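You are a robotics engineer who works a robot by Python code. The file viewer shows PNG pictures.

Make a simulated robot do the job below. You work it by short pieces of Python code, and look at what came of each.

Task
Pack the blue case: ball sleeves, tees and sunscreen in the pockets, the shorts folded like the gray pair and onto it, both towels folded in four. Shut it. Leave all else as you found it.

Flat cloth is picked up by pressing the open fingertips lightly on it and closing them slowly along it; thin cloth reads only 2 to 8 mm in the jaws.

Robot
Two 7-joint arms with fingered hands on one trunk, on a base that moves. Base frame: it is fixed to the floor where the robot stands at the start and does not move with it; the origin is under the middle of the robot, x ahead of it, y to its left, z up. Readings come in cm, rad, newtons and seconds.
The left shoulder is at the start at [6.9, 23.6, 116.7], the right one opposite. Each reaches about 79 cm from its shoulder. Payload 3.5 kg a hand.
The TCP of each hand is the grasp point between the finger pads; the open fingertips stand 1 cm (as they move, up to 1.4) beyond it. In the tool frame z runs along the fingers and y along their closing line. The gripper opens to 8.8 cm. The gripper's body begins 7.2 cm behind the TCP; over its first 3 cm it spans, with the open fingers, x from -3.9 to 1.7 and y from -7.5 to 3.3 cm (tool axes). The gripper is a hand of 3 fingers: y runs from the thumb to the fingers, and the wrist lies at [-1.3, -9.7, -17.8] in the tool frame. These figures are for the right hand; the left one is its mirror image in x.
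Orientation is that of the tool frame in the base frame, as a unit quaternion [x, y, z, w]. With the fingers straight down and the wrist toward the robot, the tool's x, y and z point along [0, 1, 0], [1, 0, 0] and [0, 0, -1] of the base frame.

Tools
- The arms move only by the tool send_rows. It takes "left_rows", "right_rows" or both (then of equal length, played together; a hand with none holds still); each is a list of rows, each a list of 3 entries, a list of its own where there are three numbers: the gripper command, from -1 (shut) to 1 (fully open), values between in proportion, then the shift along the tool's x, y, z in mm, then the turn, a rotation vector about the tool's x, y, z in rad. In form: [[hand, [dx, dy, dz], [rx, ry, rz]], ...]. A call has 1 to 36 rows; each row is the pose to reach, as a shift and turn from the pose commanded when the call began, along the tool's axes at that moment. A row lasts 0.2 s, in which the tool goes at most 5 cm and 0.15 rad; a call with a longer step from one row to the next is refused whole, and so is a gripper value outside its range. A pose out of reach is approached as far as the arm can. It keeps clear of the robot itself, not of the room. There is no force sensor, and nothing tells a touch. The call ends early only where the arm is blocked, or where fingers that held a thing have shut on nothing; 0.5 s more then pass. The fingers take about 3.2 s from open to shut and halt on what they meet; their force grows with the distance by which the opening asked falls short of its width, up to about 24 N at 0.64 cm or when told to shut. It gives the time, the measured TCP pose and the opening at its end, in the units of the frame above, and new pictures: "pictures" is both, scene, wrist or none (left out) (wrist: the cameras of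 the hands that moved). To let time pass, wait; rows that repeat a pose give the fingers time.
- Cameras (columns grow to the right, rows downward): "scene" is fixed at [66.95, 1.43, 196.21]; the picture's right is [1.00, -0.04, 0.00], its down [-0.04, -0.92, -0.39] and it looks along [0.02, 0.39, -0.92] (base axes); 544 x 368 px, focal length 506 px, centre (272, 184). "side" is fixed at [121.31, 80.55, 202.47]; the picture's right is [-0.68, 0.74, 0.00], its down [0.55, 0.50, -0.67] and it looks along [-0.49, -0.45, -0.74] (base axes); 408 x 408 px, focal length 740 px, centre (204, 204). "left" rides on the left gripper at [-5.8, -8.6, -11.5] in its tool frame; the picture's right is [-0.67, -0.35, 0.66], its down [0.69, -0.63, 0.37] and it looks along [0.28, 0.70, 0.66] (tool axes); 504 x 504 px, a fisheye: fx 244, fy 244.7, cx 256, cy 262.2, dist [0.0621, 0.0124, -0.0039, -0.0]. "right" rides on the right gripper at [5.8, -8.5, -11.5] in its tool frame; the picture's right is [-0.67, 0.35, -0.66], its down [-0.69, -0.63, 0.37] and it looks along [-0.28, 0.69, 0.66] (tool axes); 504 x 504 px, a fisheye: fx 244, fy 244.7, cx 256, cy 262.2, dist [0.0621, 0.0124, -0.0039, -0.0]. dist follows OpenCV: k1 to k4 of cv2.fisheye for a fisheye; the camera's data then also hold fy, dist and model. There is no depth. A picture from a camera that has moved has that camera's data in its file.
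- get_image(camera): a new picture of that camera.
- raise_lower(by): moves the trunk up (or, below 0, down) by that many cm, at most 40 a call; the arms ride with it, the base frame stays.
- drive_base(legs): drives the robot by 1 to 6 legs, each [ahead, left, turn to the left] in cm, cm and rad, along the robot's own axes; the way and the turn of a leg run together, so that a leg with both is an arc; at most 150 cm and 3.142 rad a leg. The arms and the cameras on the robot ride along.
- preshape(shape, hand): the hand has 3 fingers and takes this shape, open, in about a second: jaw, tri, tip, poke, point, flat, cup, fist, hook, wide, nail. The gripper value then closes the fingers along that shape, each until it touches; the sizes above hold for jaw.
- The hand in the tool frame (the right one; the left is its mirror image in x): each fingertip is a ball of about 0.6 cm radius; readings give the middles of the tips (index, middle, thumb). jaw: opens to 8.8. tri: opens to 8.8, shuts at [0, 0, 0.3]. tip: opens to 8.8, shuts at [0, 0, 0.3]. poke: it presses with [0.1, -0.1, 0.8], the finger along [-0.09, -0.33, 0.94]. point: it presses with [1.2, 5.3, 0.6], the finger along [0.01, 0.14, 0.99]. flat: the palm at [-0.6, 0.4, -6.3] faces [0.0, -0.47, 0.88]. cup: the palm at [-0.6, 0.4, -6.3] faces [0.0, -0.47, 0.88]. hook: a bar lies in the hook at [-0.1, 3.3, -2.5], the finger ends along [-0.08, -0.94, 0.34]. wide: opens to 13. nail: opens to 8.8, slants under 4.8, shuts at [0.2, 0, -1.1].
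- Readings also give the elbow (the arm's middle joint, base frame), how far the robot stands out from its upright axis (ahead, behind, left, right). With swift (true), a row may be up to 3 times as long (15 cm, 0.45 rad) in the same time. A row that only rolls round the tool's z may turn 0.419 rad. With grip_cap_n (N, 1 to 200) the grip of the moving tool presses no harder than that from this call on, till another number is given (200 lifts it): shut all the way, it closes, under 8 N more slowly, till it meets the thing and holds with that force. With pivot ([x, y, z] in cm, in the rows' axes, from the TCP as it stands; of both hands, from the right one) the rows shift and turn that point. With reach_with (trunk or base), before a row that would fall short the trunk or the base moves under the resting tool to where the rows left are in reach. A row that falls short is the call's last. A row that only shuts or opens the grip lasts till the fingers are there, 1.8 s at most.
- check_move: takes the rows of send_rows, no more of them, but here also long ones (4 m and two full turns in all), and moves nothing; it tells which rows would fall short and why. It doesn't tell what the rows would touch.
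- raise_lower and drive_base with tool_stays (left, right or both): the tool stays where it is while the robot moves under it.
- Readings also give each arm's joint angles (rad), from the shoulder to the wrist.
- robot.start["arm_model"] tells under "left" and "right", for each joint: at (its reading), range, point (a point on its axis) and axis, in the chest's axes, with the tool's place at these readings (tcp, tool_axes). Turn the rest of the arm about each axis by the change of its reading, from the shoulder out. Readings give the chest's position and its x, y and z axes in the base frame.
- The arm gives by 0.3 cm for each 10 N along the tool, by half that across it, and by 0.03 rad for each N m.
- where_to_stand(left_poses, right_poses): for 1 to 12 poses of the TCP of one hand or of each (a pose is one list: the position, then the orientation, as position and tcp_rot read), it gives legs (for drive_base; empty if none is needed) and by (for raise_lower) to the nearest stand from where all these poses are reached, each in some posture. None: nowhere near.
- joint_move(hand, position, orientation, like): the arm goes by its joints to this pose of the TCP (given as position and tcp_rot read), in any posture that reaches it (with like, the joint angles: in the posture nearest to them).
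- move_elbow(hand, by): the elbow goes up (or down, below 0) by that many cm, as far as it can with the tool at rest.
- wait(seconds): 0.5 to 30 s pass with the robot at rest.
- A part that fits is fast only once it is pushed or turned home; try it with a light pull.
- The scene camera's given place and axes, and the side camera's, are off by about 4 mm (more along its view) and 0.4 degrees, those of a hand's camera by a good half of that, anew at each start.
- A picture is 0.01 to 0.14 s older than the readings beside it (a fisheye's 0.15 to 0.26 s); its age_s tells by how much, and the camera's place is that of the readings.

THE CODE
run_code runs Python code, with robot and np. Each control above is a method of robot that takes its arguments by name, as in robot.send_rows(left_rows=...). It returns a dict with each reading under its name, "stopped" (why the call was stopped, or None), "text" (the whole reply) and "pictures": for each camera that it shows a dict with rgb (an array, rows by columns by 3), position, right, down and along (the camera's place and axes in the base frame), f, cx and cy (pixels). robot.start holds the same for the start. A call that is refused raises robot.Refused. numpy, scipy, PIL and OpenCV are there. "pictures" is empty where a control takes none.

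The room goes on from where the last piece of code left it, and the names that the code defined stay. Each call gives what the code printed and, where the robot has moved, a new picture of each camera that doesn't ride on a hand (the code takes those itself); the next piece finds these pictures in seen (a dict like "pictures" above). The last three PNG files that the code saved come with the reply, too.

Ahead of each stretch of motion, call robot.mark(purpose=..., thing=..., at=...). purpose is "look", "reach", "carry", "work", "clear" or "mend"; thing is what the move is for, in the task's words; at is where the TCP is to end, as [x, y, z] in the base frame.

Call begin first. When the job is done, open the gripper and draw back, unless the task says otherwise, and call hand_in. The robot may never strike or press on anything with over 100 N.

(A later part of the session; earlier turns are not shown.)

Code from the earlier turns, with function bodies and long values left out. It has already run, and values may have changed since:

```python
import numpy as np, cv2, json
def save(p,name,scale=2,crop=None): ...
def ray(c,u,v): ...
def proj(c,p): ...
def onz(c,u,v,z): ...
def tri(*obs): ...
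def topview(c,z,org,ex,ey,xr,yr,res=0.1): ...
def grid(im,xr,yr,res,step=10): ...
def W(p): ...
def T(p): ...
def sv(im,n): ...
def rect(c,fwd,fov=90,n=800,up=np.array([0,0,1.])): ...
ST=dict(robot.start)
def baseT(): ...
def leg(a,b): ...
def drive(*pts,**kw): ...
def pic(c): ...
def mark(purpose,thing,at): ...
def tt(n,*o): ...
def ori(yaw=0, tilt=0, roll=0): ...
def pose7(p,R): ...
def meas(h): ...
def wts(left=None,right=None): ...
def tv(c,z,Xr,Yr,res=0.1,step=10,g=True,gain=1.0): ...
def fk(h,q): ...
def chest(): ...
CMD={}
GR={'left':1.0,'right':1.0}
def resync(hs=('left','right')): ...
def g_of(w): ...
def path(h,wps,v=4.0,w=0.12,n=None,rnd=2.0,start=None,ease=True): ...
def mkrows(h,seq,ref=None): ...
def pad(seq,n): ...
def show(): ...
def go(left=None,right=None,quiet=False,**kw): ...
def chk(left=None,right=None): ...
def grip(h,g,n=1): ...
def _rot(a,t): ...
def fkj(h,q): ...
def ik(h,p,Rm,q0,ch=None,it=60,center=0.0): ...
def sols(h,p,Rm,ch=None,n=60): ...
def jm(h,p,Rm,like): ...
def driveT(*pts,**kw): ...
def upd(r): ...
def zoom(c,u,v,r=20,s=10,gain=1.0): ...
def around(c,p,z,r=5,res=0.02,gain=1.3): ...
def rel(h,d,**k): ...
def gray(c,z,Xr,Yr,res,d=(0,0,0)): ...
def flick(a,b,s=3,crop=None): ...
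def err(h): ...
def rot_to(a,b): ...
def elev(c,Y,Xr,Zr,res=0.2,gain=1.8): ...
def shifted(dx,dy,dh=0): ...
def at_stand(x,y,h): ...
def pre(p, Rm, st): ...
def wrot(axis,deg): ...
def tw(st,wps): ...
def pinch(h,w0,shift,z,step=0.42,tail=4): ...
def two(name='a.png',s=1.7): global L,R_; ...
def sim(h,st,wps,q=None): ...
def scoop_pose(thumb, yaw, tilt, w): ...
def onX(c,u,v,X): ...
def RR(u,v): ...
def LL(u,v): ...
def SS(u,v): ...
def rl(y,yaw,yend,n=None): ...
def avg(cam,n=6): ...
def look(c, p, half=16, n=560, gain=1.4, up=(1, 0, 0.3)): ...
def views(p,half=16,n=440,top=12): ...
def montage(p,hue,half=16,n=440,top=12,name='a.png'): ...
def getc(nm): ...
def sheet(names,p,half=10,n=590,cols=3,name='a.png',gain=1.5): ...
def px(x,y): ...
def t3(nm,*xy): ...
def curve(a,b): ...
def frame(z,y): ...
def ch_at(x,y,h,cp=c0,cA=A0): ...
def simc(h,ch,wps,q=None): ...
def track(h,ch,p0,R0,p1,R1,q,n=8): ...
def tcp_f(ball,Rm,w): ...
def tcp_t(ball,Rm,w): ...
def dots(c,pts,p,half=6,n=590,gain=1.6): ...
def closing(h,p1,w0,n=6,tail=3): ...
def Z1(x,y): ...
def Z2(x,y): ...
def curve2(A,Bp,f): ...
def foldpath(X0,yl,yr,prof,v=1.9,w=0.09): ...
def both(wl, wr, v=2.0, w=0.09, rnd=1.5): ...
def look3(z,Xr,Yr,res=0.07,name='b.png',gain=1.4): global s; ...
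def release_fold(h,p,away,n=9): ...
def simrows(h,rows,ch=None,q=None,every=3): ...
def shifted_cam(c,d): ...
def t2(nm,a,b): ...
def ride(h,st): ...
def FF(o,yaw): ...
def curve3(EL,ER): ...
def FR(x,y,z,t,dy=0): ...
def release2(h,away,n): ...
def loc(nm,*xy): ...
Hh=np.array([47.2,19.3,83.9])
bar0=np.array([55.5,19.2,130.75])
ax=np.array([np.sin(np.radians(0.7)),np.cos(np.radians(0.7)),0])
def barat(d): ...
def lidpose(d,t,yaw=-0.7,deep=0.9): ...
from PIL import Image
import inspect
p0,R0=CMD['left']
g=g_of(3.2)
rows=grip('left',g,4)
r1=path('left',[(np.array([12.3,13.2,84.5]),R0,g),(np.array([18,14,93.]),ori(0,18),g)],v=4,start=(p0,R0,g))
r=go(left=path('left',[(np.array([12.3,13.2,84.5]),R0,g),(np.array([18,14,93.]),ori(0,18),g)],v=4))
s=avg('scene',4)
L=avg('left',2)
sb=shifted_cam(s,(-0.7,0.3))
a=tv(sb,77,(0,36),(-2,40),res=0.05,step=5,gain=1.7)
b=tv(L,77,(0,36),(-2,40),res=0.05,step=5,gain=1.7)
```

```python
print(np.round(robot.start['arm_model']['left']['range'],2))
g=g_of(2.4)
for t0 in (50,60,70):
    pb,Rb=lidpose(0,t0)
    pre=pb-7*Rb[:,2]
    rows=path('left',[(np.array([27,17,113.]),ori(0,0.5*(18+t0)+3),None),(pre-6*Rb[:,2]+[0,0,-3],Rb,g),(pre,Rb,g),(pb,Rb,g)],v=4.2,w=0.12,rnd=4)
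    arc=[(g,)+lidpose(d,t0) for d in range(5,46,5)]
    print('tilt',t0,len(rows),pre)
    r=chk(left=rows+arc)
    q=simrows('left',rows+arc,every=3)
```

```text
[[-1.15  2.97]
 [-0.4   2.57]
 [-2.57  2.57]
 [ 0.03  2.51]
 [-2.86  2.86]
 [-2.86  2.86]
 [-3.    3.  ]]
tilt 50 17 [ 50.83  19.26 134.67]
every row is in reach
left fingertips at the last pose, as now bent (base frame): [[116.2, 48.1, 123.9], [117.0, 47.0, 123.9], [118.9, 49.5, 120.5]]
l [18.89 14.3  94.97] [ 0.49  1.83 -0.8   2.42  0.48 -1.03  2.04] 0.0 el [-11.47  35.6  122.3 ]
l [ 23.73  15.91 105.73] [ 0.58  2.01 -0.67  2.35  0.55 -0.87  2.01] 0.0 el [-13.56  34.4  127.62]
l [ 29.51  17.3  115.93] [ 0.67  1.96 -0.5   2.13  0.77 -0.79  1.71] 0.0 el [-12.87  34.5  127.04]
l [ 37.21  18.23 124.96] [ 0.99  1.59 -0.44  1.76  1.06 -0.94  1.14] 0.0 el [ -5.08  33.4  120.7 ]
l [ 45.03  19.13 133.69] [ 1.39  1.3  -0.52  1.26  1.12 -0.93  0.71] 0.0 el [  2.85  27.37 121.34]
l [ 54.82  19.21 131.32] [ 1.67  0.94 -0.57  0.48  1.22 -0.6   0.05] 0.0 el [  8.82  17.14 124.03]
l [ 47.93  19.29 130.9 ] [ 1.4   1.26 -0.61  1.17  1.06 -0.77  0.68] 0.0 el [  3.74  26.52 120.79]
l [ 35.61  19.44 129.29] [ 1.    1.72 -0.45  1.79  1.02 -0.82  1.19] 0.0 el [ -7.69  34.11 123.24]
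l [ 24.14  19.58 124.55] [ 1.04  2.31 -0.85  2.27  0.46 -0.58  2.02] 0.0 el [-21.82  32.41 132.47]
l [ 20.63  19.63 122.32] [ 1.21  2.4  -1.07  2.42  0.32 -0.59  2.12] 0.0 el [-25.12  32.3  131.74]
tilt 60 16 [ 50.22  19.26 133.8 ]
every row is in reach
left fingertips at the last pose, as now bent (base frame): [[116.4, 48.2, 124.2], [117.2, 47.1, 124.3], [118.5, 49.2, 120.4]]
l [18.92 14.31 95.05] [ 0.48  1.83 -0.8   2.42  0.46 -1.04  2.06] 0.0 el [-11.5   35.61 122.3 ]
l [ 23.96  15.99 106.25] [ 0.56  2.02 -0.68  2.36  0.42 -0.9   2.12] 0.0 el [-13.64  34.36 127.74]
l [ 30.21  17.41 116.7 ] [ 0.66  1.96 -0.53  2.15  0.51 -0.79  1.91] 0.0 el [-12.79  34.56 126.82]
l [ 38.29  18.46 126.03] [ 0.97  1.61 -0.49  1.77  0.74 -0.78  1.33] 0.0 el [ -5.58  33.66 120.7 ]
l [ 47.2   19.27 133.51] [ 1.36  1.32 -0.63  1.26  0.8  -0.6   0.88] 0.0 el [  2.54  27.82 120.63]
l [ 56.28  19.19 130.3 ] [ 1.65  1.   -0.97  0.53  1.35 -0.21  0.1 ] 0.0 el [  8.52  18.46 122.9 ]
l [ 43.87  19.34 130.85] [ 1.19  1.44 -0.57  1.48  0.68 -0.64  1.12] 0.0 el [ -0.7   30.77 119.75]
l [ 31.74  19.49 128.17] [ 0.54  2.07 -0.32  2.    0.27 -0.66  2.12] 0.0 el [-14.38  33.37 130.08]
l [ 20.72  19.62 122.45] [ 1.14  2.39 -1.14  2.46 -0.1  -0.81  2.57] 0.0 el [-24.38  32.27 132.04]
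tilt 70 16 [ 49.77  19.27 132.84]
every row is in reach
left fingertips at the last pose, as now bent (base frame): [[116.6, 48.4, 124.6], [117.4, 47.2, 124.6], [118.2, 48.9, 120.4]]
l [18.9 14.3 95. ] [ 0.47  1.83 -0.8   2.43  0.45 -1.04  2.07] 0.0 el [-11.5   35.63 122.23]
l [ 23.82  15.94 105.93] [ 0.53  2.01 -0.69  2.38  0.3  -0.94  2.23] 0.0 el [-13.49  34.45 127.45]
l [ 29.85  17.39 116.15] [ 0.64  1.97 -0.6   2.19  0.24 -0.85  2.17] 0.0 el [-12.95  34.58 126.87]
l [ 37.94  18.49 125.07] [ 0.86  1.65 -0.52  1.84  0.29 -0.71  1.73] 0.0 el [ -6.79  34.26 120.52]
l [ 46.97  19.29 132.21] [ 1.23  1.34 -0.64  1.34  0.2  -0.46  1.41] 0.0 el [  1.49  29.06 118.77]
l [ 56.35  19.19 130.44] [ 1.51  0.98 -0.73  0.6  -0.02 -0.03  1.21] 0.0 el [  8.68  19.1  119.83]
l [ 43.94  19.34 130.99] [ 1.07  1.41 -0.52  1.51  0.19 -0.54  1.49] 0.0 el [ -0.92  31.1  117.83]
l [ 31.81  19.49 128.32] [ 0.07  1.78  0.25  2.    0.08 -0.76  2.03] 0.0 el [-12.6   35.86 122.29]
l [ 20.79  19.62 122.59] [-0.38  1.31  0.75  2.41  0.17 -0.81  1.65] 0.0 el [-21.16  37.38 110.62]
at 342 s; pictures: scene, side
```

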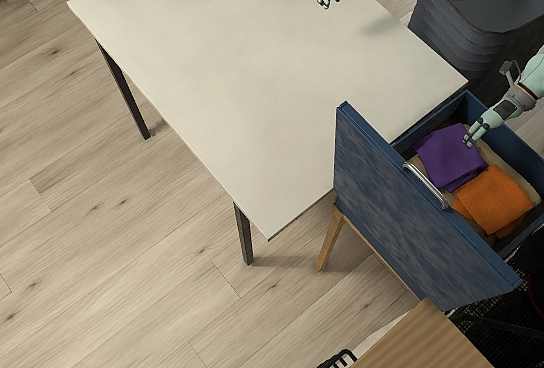

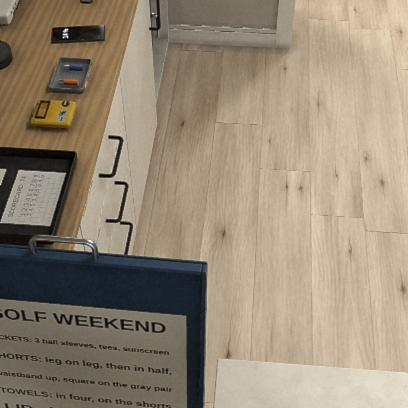

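```python
t0=55;g=g_of(2.2)
pb,Rb=lidpose(0,t0,deep=0.8)
pre=pb-6*Rb[:,2]
rows=path('left',[(np.array([28,17,113.]),ori(0,38),None),(np.array([42.5,19,132.]),Rb,g),(pre,Rb,g)],v=4.2,w=0.12,rnd=4)
r=chk(left=rows)
arc=[(g,)+lidpose(d,t0,deep=0.8) for d in range(0,36,5)]
q=simrows('left',rows+arc,every=2)
b=baseT();h=b[2]
for back in (8,16,22,):
    st=(b[0]-back*np.cos(h),b[1]-back*np.sin(h),np.degrees(h))
    q=simrows('left',[arc[-1]],ch=at_stand(*st),q=q)
print(st)
arc2=[(g,)+lidpose(d,t0-(d-35)/64*5,deep=0.8) for d in np.linspace(35,98.7,10)]
q=simrows('left',arc2,ch=at_stand(*st),q=q,every=1)
pe,Re=arc2[-1][1:]
q=simrows('left',[(g,pe-5*Re[:,2],Re),(g,pe-10*Re[:,2]+[0,0,2],Re),(g,np.array([-8,19,100.]),Re)],ch=at_stand(*st),q=q,every=1)
```

```text
every row is in reach
left fingertips at the last pose, as now bent (base frame): [[91.7, 30.0, 135.5], [92.6, 28.9, 135.5], [94.2, 31.2, 131.8]]
l [18.97 14.29 94.93] [ 0.49  1.83 -0.8   2.42  0.48 -1.03  2.04] 0.0 el [-11.42  35.61 122.19]
l [ 22.48  15.34 101.95] [ 0.55  1.94 -0.71  2.37  0.52 -0.93  2.02] 0.0 el [-12.62  34.92 125.73]
l [ 25.99  16.4  108.98] [ 0.62  2.   -0.63  2.28  0.57 -0.84  1.95] 0.0 el [-13.43  34.43 127.51]
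l [ 30.06  17.28 115.68] [ 0.69  1.93 -0.53  2.13  0.69 -0.8   1.75] 0.0 el [-12.41  34.66 126.34]
l [ 34.84  17.94 121.96] [ 0.85  1.74 -0.47  1.92  0.84 -0.83  1.42] 0.0 el [ -8.53  34.6  122.53]
l [ 39.63  18.6  128.24] [ 1.08  1.55 -0.5   1.67  0.9  -0.82  1.14] 0.0 el [ -3.64  32.63 120.56]
l [ 45.64  19.08 132.56] [ 1.33  1.34 -0.58  1.32  0.94 -0.74  0.84] 0.0 el [  1.86  28.5  120.61]
l [ 51.24  19.25 133.73] [ 1.54  1.15 -0.67  0.92  1.05 -0.61  0.5 ] 0.0 el [  6.    23.24 122.3 ]
l [ 52.04  19.24 130.84] [ 1.5   1.17 -0.75  0.94  1.   -0.52  0.58] 0.0 el [  5.84  23.71 121.45]
l [ 43.75  19.34 130.84] [ 1.26  1.44 -0.62  1.45  0.88 -0.71  1.  ] 0.0 el [ -0.5   30.47 120.85]
l [ 35.58  19.44 129.41] [ 0.96  1.76 -0.48  1.83  0.79 -0.73  1.37] 0.0 el [ -8.66  34.36 123.73]
l [ 27.78  19.54 126.58] [ 0.88  2.2  -0.68  2.15  0.36 -0.62  2.1 ] 0.0 el [-18.33  32.9  131.82]
l [ 27.78  19.54 126.58] [ 0.81  1.69 -0.35  1.88  0.69 -0.78  1.44] 0.0 el [-15.88  35.79 121.55]
l [ 27.78  19.54 126.58] [ 1.1   1.38 -0.5   1.56  0.71 -0.77  1.13] 0.0 el [-15.94  32.94 117.59]
l [ 27.78  19.54 126.58] [ 1.28  1.2  -0.6   1.25  0.7  -0.65  0.94] 0.0 el [-17.36  29.46 117.53]
(np.float64(-50.978032037770134), np.float64(-12.178127237627924), np.float64(-8.747336812102747))
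l [ 27.78  19.54 126.58] [ 1.28  1.2  -0.6   1.25  0.7  -0.65  0.94] 0.0 el [-17.36  29.46 117.53]
l [ 22.62  19.6  123.77] [ 1.05  1.33 -0.49  1.56  0.62 -0.76  1.17] 0.0 el [-21.31  33.41 115.95]
l [ 17.84  19.66 120.35] [ 0.8   1.43 -0.37  1.8   0.53 -0.83  1.38] 0.0 el [-25.39  36.28 115.23]
l [ 13.51  19.71 116.36] [ 0.52  1.5  -0.23  1.99  0.4  -0.87  1.58] 0.0 el [-29.25  38.23 114.8 ]
l [  9.71  19.76 111.87] [ 0.24  1.5  -0.08  2.13  0.25 -0.9   1.73] 0.0 el [-32.55  39.4  113.54]
l [  6.49  19.8  106.95] [ 0.03  1.41 -0.01  2.22  0.07 -0.92  1.79] 0.0 el [-35.46  39.82 110.51]
l [  3.9   19.83 101.67] [-0.09  1.28 -0.03  2.25 -0.13 -0.89  1.8 ] 0.0 el [-38.35  39.4  106.55]
l [ 1.98 19.85 96.12] [-0.17  1.13 -0.09  2.21 -0.36 -0.81  1.82] 0.0 el [-41.1   38.11 102.59]
l [ 0.76 19.87 90.36] [-0.2   0.98 -0.15  2.12 -0.62 -0.7   1.86] 0.0 el [-43.4   36.01  98.82]
l [ 0.25 19.88 84.5 ] [-0.21  0.82 -0.18  1.97 -0.92 -0.57  1.96] 0.0 el [-44.95  33.09  95.23]
l [-3.58 19.92 87.72] [-0.35  0.87 -0.12  2.15 -0.81 -0.63  1.9 ] 0.0 el [-48.25  34.6   97.66]
l [-7.41 19.97 92.93] [-0.53  0.96  0.01  2.38 -0.65 -0.72  1.85] 0.0 el [-51.29  36.46 101.73]
l [ -8.  19. 100.] [-1.12  1.9   0.38  2.48 -0.39 -1.52  2.81] 1.18 el [-36.11  39.06 123.9 ]
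at 342 s; pictures: scene, side
```

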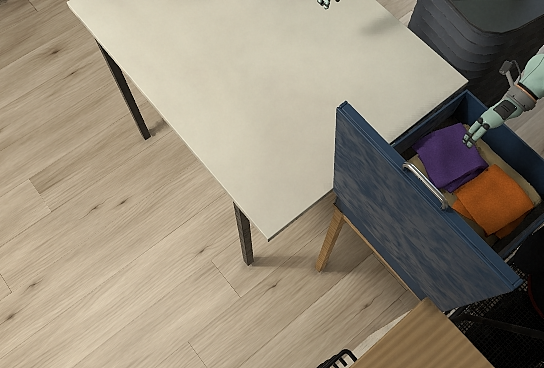

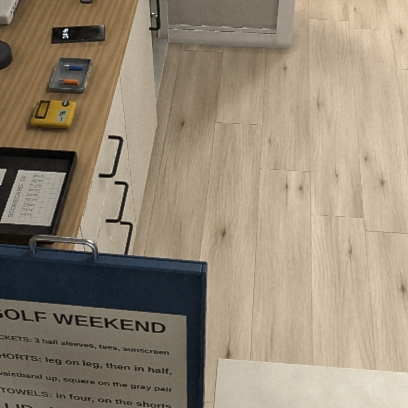

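```python
mark('reach','lid of the blue case',pb)
r=go(left=rows)
L=avg('left',3); s=avg('scene',3); sd=avg('side',3)
P45=L
Image.fromarray((255*(L['rgb']/255.)**(1/1.3)).astype(np.uint8)).resize((1008,1008),Image.LANCZOS).save('l.png')
```

```text
left [ 51.19  19.12 133.79] z-axis [ 0.82 -0.01 -0.57] y-axis [ 0.57 -0.01  0.82] w 2.42 elbow [  5.59  23.79 122.6 ] err [-0.05 -0.13  0.06]
right [ 19.09 -34.3   96.97] z-axis [ 0.26  0.01 -0.97] y-axis [0.97 0.03 0.26] w 3.28 elbow [ -8.29 -59.33 101.3 ] err [-0.01 -0.05  0.  ]
at 346 s; pictures: scene, side, l.png
```

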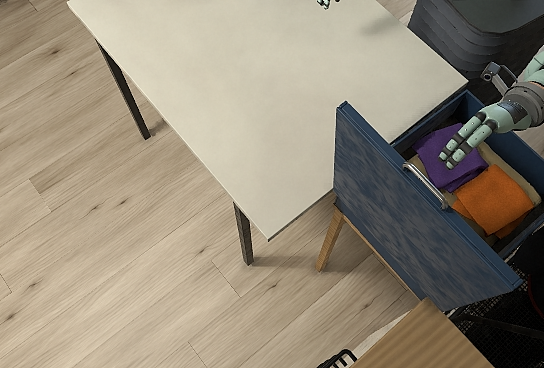

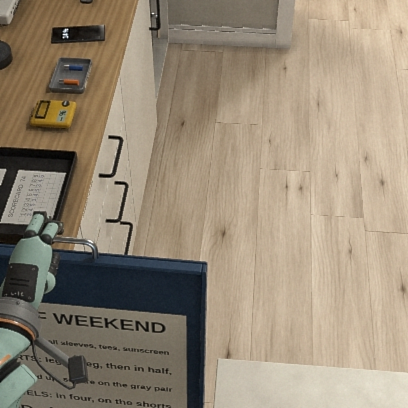

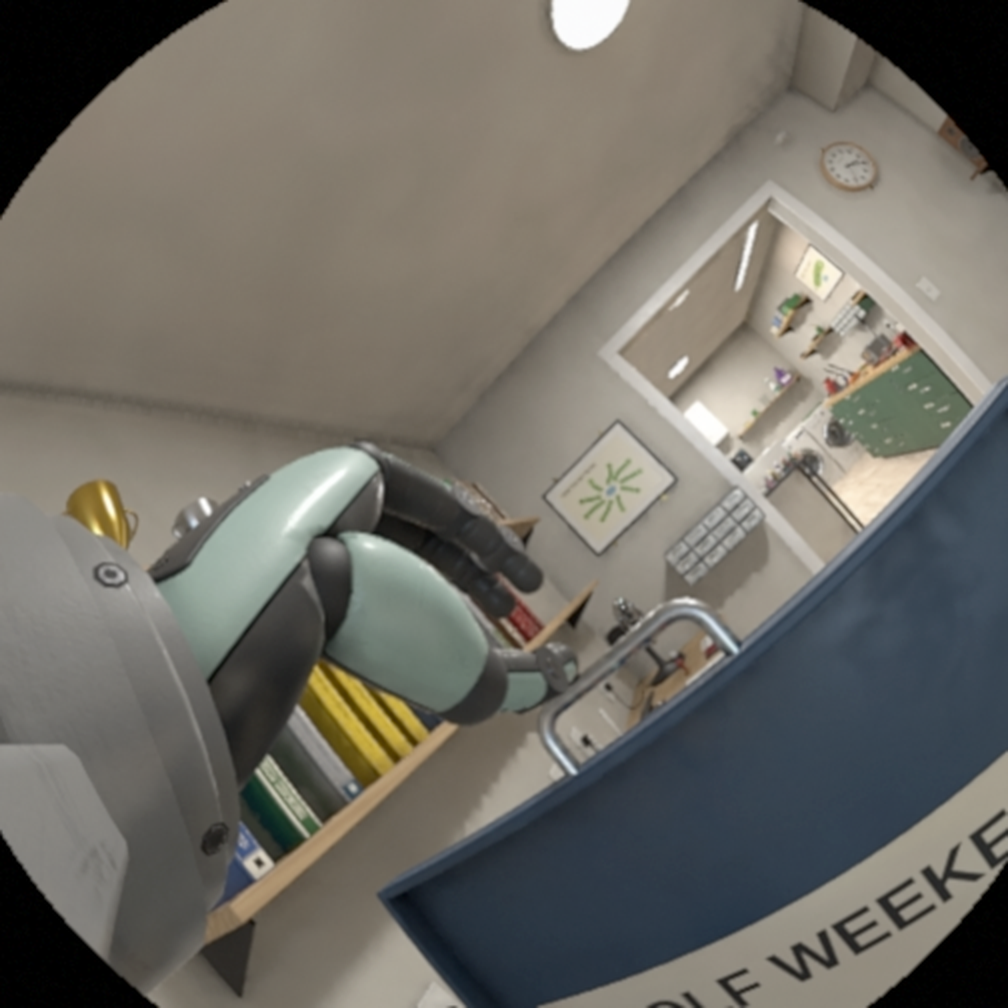

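```python
pts=[bar0+ax*t for t in (-3,-1.5,0,1.5,3)]+[np.array([53.9,y,128.25]) for y in (13,16,19,22,25)]+[np.array([56,y,127.9]) for y in (13,16,19,22,25)]
tips=[T(np.array(t)) for t in ST['left_fingertips']] if 'left_fingertips' in ST else []
print([k for k in ST if 'tip' in k]); print(np.round(tips,2))
ims=[dots(c,pts+list(tips),bar0,half=7) for c in (L,sd,s)]
sv(np.hstack(ims),'a.png')
```

```text
['left_fingertips', 'right_fingertips']
[[143.16 -14.57   0.31]
 [142.   -13.7    0.29]
 [144.81 -11.57   0.19]]
at 346 s; pictures: a.png
```

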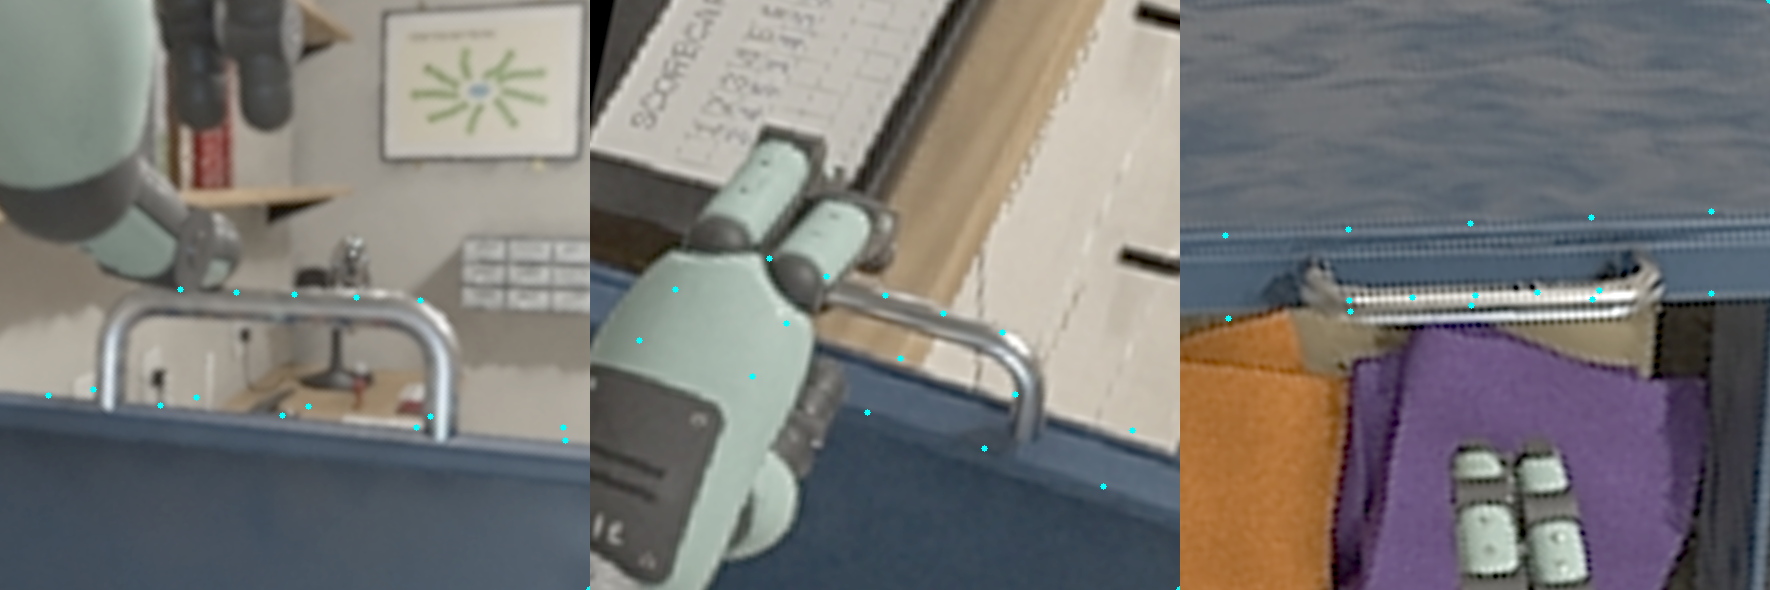

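```python
print(ST['left_fingertips'])
bar0=np.array([55.4,19.2,130.6])
pb,Rb=lidpose(0,55,deep=0.8)
pb=pb+0.05*Rb[:,1]+np.array([0,0.1,0])
print(pb)
r=go(left=path('left',[(pb,Rb,None)],v=2.0))
L=avg('left',2); sd=avg('side',2); s=avg('scene',2)
pts=[bar0+ax*t for t in (-3,3)]
ims=[dots(c,pts,bar0,half=6) for c in (L,sd,s)]
sv(np.hstack(ims),'a.png')
```

```text
[[-0.47, 1.68, 0.31], [0.98, 1.69, 0.29], [0.03, -1.7, 0.19]]
[ 56.08  19.29 130.18]
left [ 56.04  19.21 130.31] z-axis [ 0.82 -0.01 -0.57] y-axis [ 0.57 -0.01  0.82] w 2.18 elbow [  8.7   18.29 122.9 ] err [-0.05 -0.08  0.13]
right [ 19.09 -34.31  96.96] z-axis [ 0.26  0.01 -0.97] y-axis [0.97 0.03 0.26] w 3.28 elbow [ -8.29 -59.33 101.3 ] err [-0.01 -0.07 -0.01]
at 348 s; pictures: scene, side, a.png
```

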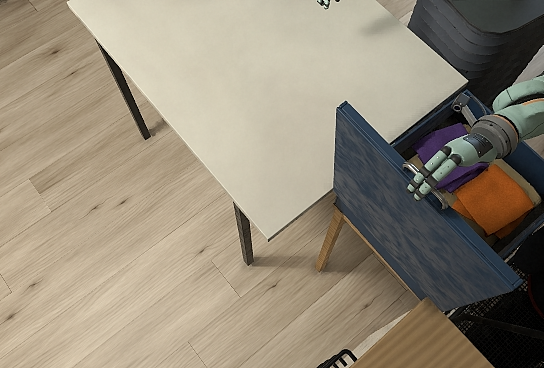

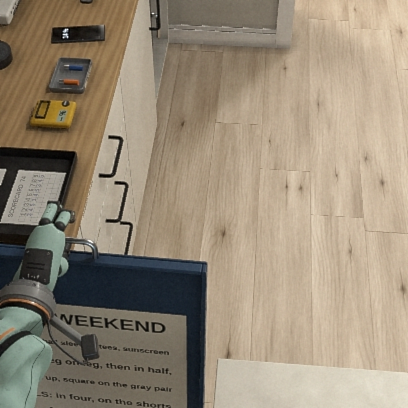

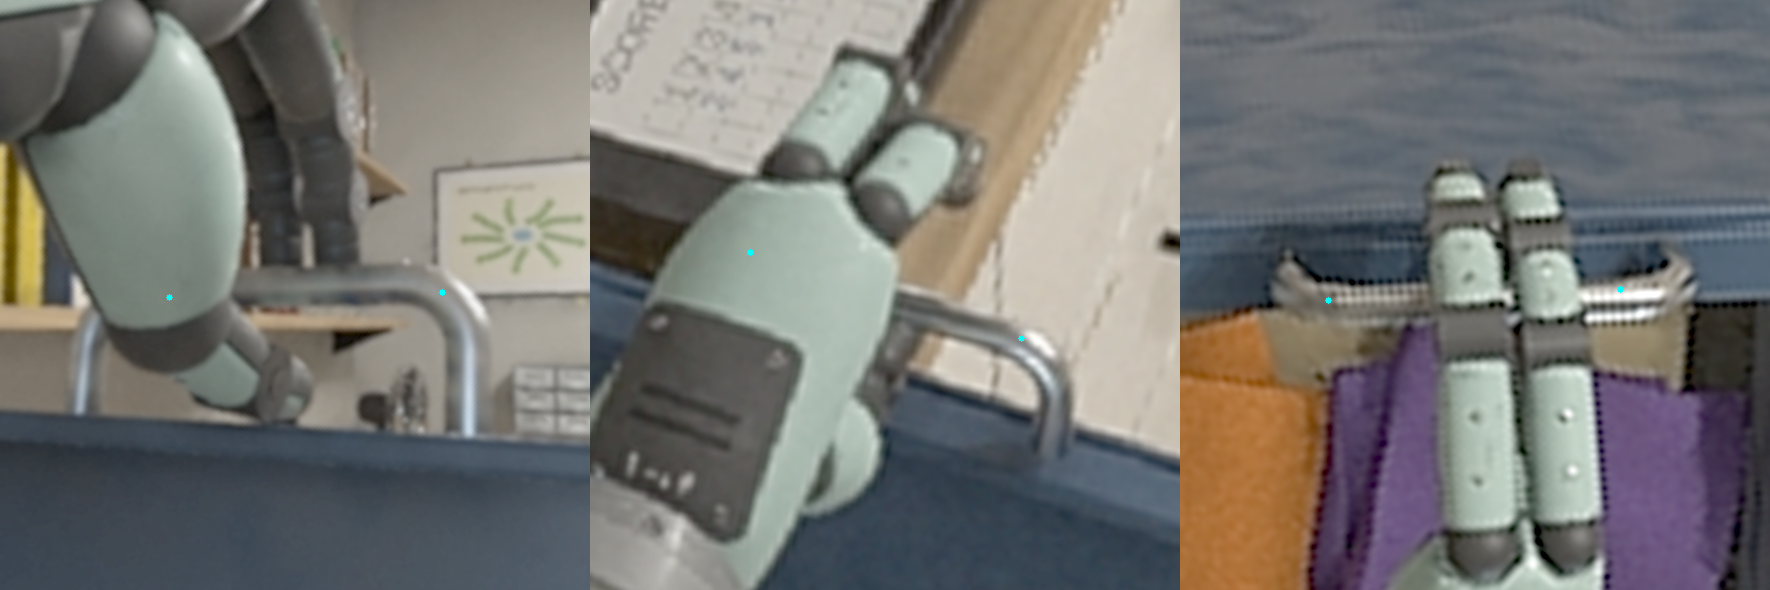

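```python
r=go(left=grip('left',-1,2),grip_cap_n=14)
print(ST['left_fingertips'], r['stopped'])
L=avg('left',2); sd=avg('side',2); s=avg('scene',2)
ims=[dots(c,pts,bar0,half=6) for c in (L,sd,s)]
sv(np.hstack(ims),'a.png')
print(r['text'][:1500])
```

```text
left [ 56.05  19.3  130.04] z-axis [ 0.82 -0.01 -0.57] y-axis [ 0.57 -0.01  0.82] w 0.0 elbow [  8.6   18.49 122.7 ] err [-0.03  0.01 -0.14]
right [ 19.09 -34.25  96.97] z-axis [ 0.26  0.01 -0.97] y-axis [0.97 0.03 0.26] w 3.28 elbow [ -8.29 -59.33 101.3 ] err [-0.01 -0.01  0.  ]
[[-0.42, 0.2, 0.17], [0.91, 0.0, 0.14], [0.03, -0.45, 0.16]] None
t: 349.9
left_position: [89.39, 27.37, 130.04]
left_tcp_rot: [0.792, -0.4, -0.207, 0.412]
left_width: 0.0
left_shape: jaw
left_fingertips: [[-0.42, 0.2, 0.17], [0.91, 0.0, 0.14], [0.03, -0.45, 0.16]]
left_joint angles: [1.628, 0.988, -0.735, 0.555, 1.255, -0.417, 0.103]
left_elbow: [126.7, 56.7, 122.7]
right_position: [86.45, 92.37, 96.97]
right_tcp_rot: [0.896, -0.425, -0.056, 0.118]
right_width: 3.28
right_shape: jaw
right_fingertips: [[0.48, 2.3, 0.39], [-0.95, 2.21, 0.46], [0.0, -2.37, 0.17]]
right_joint angles: [0.86, 0.773, -0.674, 2.206, 0.984, -1.822, 1.548]
right_elbow: [93.1, 128.9, 101.3]
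left joints allow a turn about the tool's z of: [0.0, 0.0]
trunk travel left (down, up): [-23.6, 21.8]
robot x, y, heading: [136.27, 106.67, -2.645]
stands out: [80.0, 25.0, 50.0, 48.0]
chest position: [135.15, 105.87, 115.93]
chest axes: [[-0.8702, -0.475, -0.1307], [0.4792, -0.8777, -0.0011], [-0.1142, -0.0636, 0.9914]]
at 350 s; pictures: scene, side, a.png
```

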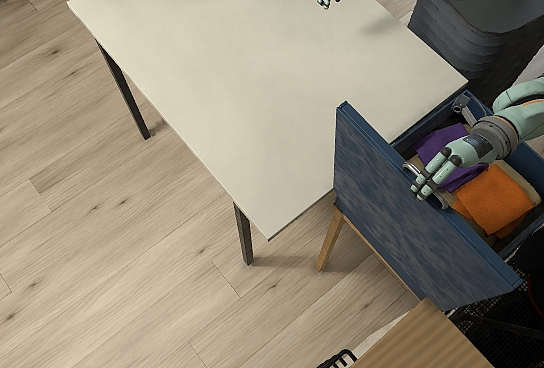

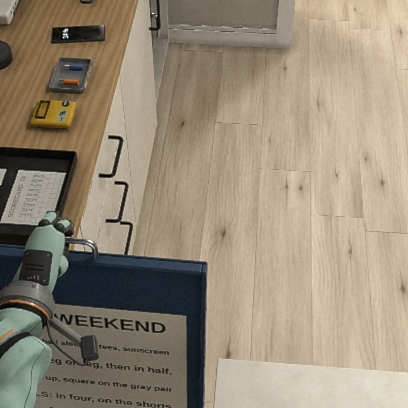

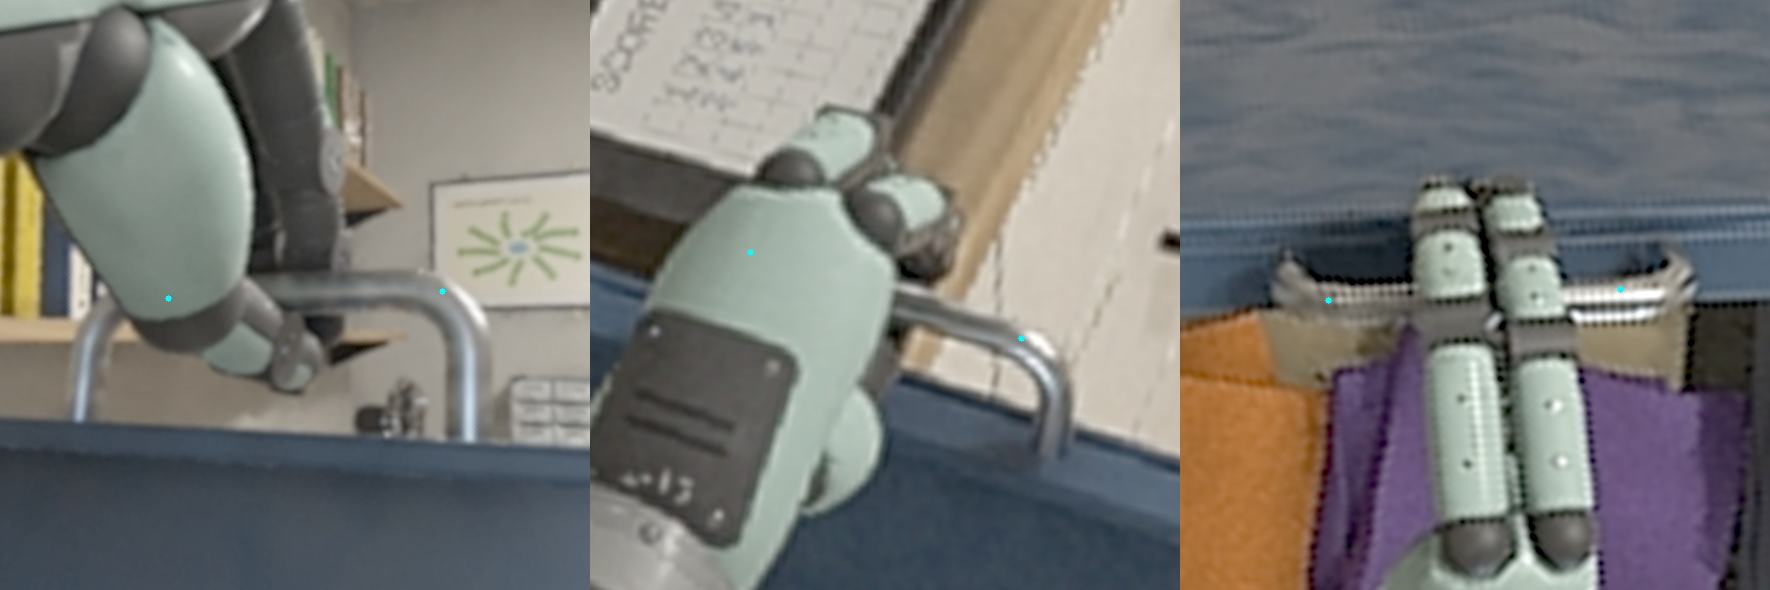

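```python
off=pb-barat(0)+np.array([0,0,-0.1])
ds=[0.8,2.5,5,8.5,12,15.5,19,22.5,26,29.5,32.5,34.3,35]
arc=[(-1,barat(d)+off,Rb) for d in ds]
mark('work','lid of the blue case',arc[-1][1])
r=go(left=arc)
print(ST['left_fingertips'], r['stopped'])
L=avg('left',2); sd=avg('side',2); s=avg('scene',2)
pts=[barat(35)+ax*t for t in (-3,3)]
ims=[dots(c,pts,barat(35),half=6) for c in (L,s)]
sv(np.hstack(ims),'a.png')
Image.fromarray((255*(L['rgb']/255.)**(1/1.3)).astype(np.uint8)).resize((1008,1008),Image.LANCZOS).save('l.png')
```

```text
left [ 27.73  19.63 126.25] z-axis [ 0.82 -0.01 -0.57] y-axis [ 0.57 -0.01  0.82] w 0.04 elbow [-18.74  33.09 131.7 ] err [-0.09 -0.01 -0.09]
right [ 19.15 -34.22  96.95] z-axis [ 0.26  0.01 -0.97] y-axis [0.97 0.03 0.26] w 3.28 elbow [ -8.37 -59.27 101.3 ] err [ 0.05  0.03 -0.02]
[[-0.42, 0.2, 0.17], [0.86, 0.13, 0.21], [0.13, -0.27, 0.08]] None
at 353 s; pictures: scene, side, a.png, l.png
```

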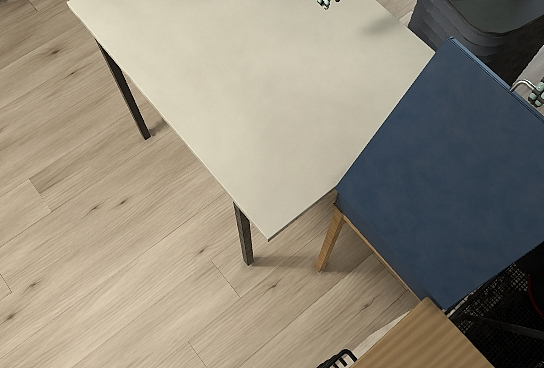

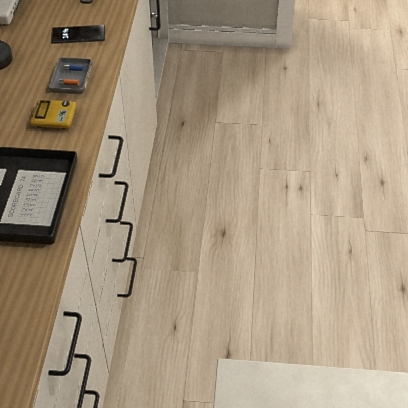

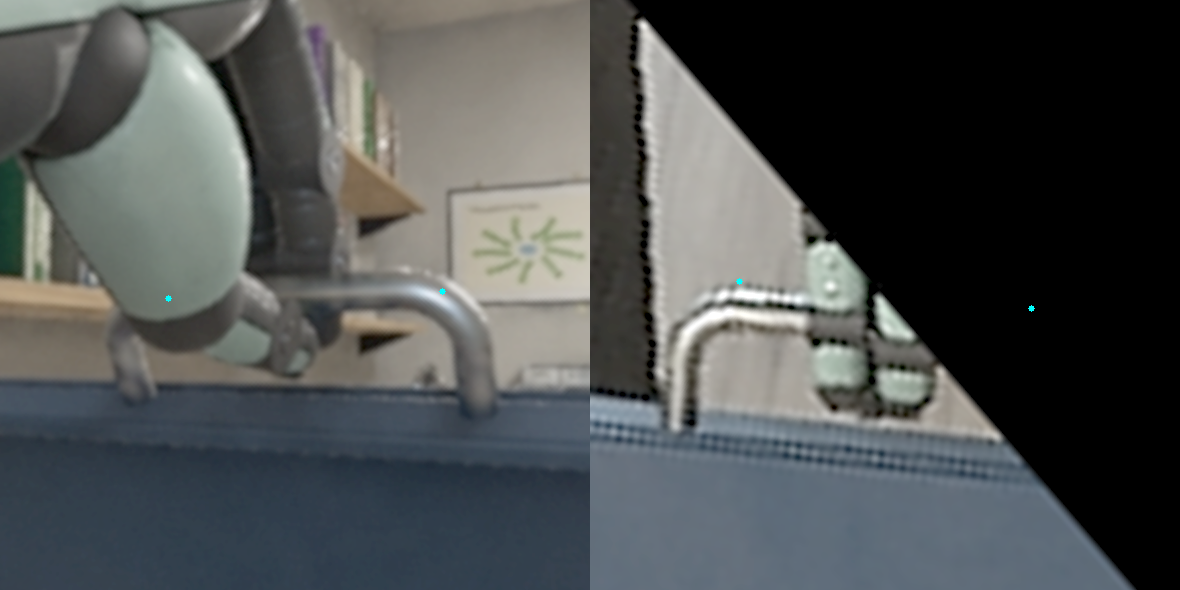

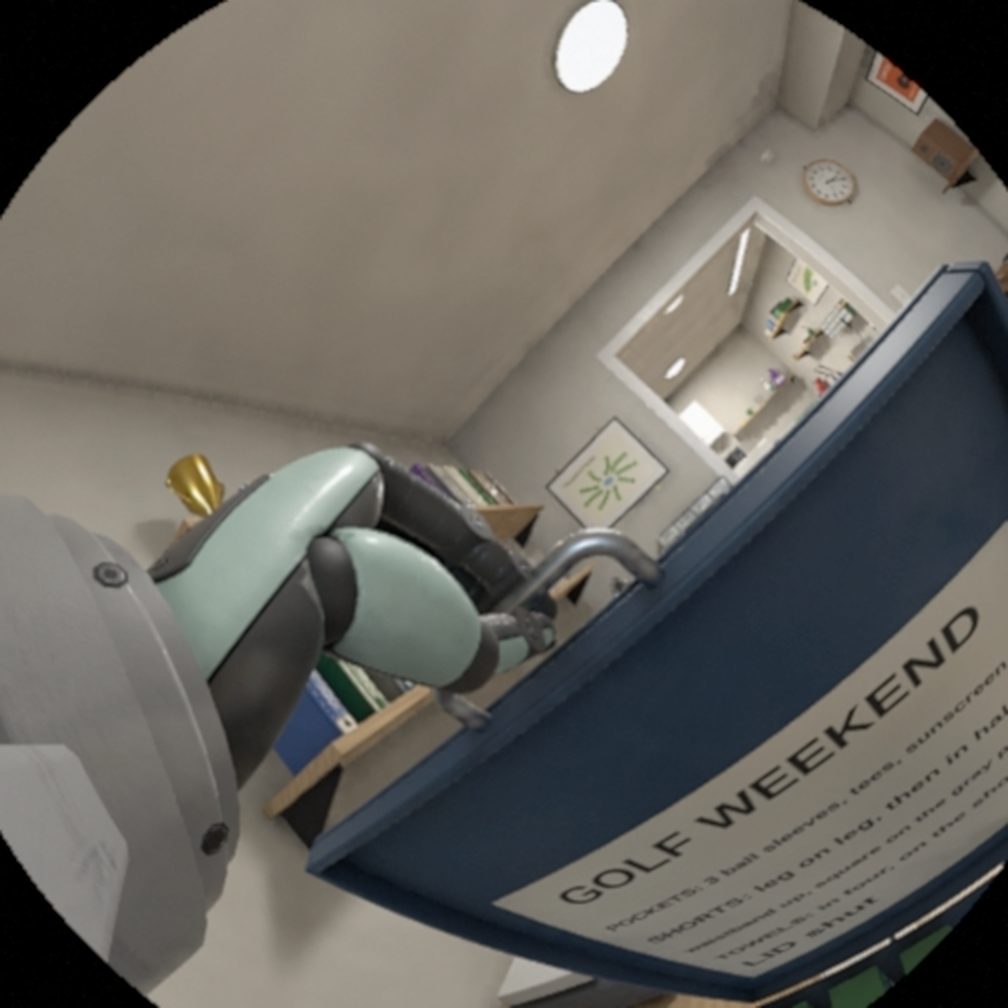

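```python
keep=CMD['left']
mark('work','lid of the blue case',keep[0])
r=upd(robot.drive_base(legs=[[-22,0,0]],tool_stays='left'))
print(r['stopped'], {k:r[k] for k in r if k not in robot.start})
b=baseT(); print(b[:2],np.degrees(b[2]))
resync(); show(); print(ST['left_fingertips'], keep[0], CMD['left'][0], GR)
L=avg('left',2); s=avg('scene',2)
ims=[dots(c,pts,barat(35),half=6) for c in (L,s)]
sv(np.hstack(ims),'a.png')
```

```text
None {}
[-50.8 -12.7] -8.117083237458834
left [ 28.26  19.64 126.35] z-axis [ 0.82 -0.01 -0.58] y-axis [ 0.58 -0.01  0.82] w 0.04 elbow [-17.55  30.18 118.6 ] err [0. 0. 0.]
right [ -1.87 -30.98  96.94] z-axis [ 0.26  0.01 -0.97] y-axis [0.97 0.03 0.26] w 3.28 elbow [-29.29 -56.07 101.3 ] err [0. 0. 0.]
[[-0.42, 0.2, 0.17], [0.93, 0.15, 0.08], [0.13, -0.27, 0.08]] [ 27.82  19.64 126.34] [ 28.26  19.64 126.35] {'left': -1, 'right': -0.2272727272727274}
at 358 s; pictures: scene, side, a.png
```

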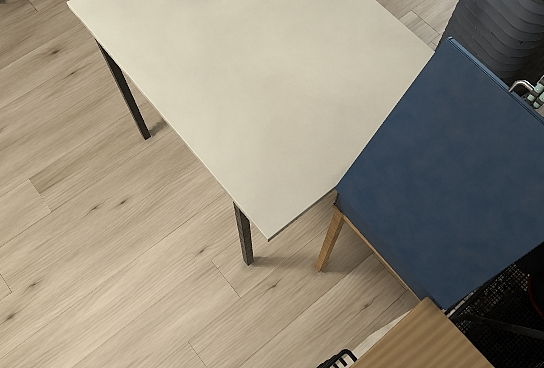

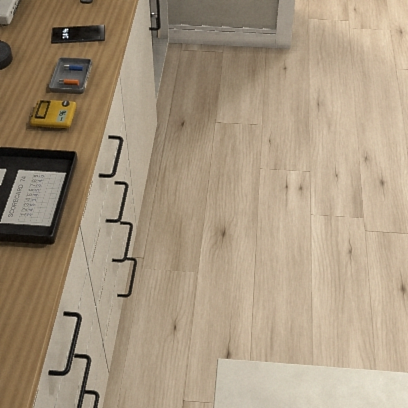

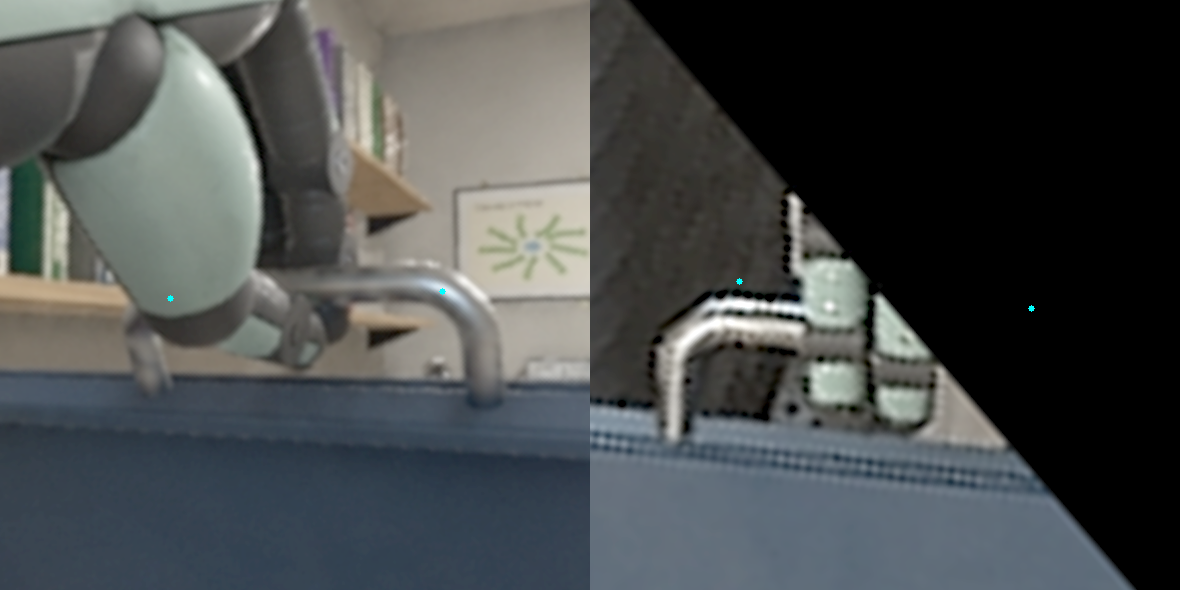

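```python
ds=[35.6,37.5,40.5,44,48,52,56,60,64,68,72,76,80,83.5,87,90,92.5,94.5,96,96.7]
arc=[]
for d in ds:
    Rm=ori(-0.7,55)
    arc.append((-1,barat(d)+off,Rm))
c=chk(left=arc+[(-1,barat(99)+off,Rm)])
if 'every row' in c['text']:
    mark('work','lid of the blue case',barat(98.7)+off)
    r=go(left=arc)
    print(ST['left_fingertips'], r['stopped'])
    L=avg('left',3); s=avg('scene',3)
    P46=L
    pts=[barat(96.7)+ax*t for t in (-3,3)]
    ims=[dots(c,pts,barat(96.7),half=9) for c in (L,s)]
    sv(np.hstack(ims),'a.png')
    Image.fromarray((255*(L['rgb']/255.)**(1/1.4)).astype(np.uint8)).resize((1008,1008),Image.LANCZOS).save('l.png')
```

```text
every row is in reach
left fingertips at the last pose, as now bent (base frame): [[133.5, 60.5, 84.2], [134.4, 59.5, 84.2], [134.1, 60.3, 83.9]]
left [ 0.68 20.06 86.14] z-axis [ 0.82 -0.01 -0.57] y-axis [ 0.57 -0.01  0.82] w 0.04 elbow [-42.4   35.99  98.9 ] err [0.13 0.09 0.06]
right [ -1.84 -30.98  96.93] z-axis [ 0.26  0.01 -0.97] y-axis [0.97 0.03 0.26] w 3.28 elbow [-29.21 -56.13 101.3 ] err [ 0.03  0.   -0.01]
[[-0.5, 0.37, 0.23], [0.89, 0.11, 0.17], [0.02, -0.24, 0.07]] None
at 362 s; pictures: scene, side, a.png, l.png
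```

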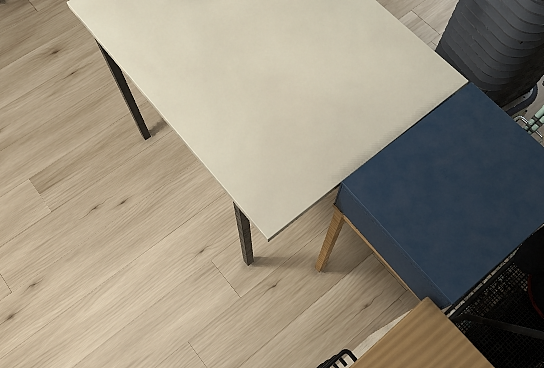

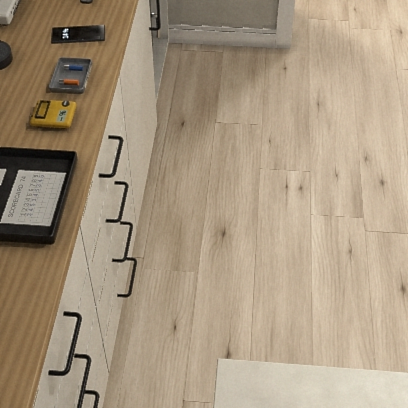

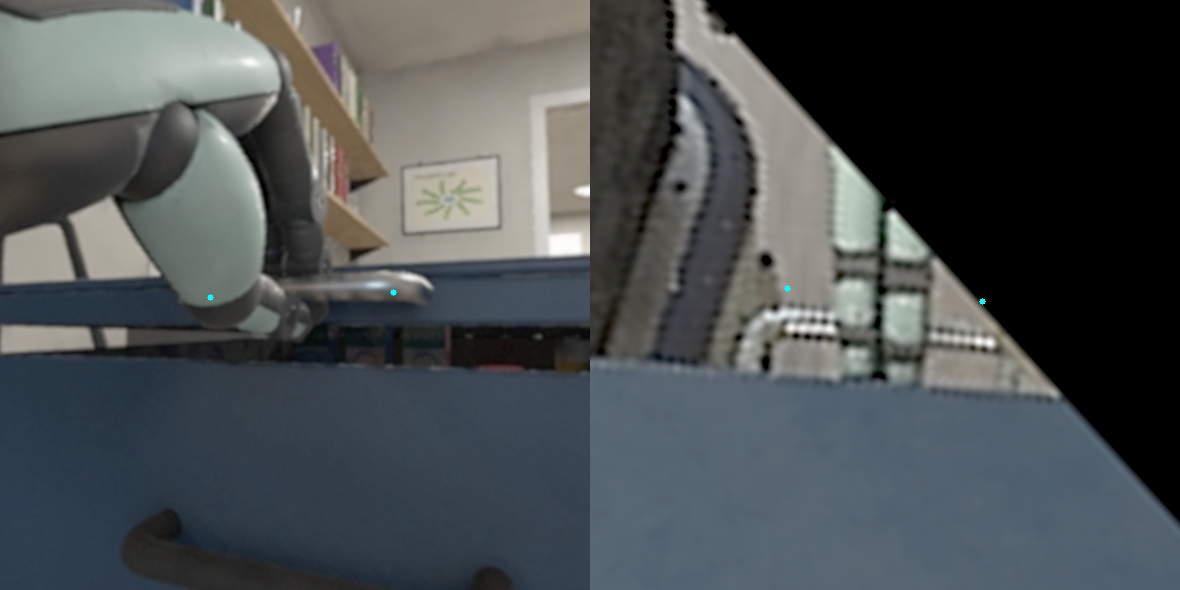

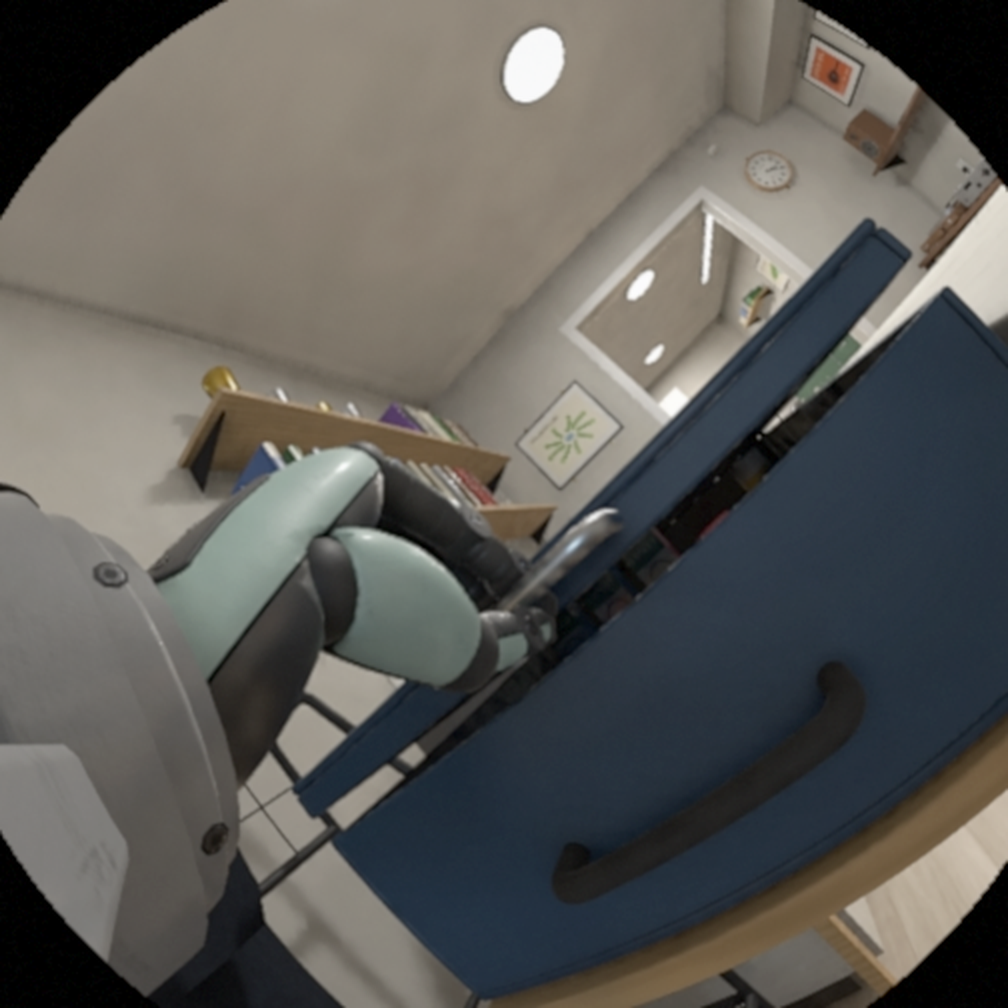

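```python
off2=off+np.array([-0.1,0,0])
arc=[(-1,barat(d)+off2,Rm) for d in (97.5,98.3,98.75)]
r=go(left=arc)
print(ST['left_fingertips'], r['stopped'])
L=avg('left',3)
P47=L
pts=[barat(98.7)+ax*t for t in (-3,3)]
Image.fromarray((255*(L['rgb']/255.)**(1/1.6)).astype(np.uint8)).resize((1008,1008),Image.LANCZOS).save('l.png')
```

```text
left [ 0.5  20.07 84.69] z-axis [ 0.82 -0.01 -0.57] y-axis [ 0.57 -0.01  0.82] w 0.04 elbow [-42.54  35.47  98.1 ] err [0.11 0.1  0.31]
right [ -1.9  -31.02  96.96] z-axis [ 0.26  0.01 -0.97] y-axis [0.97 0.04 0.26] w 3.28 elbow [-29.21 -56.13 101.3 ] err [-0.03 -0.04  0.02]
[[-0.54, 0.44, 0.38], [0.92, 0.16, 0.2], [-0.03, -0.07, -0.02]] None
at 363 s; pictures: scene, side, l.png
```

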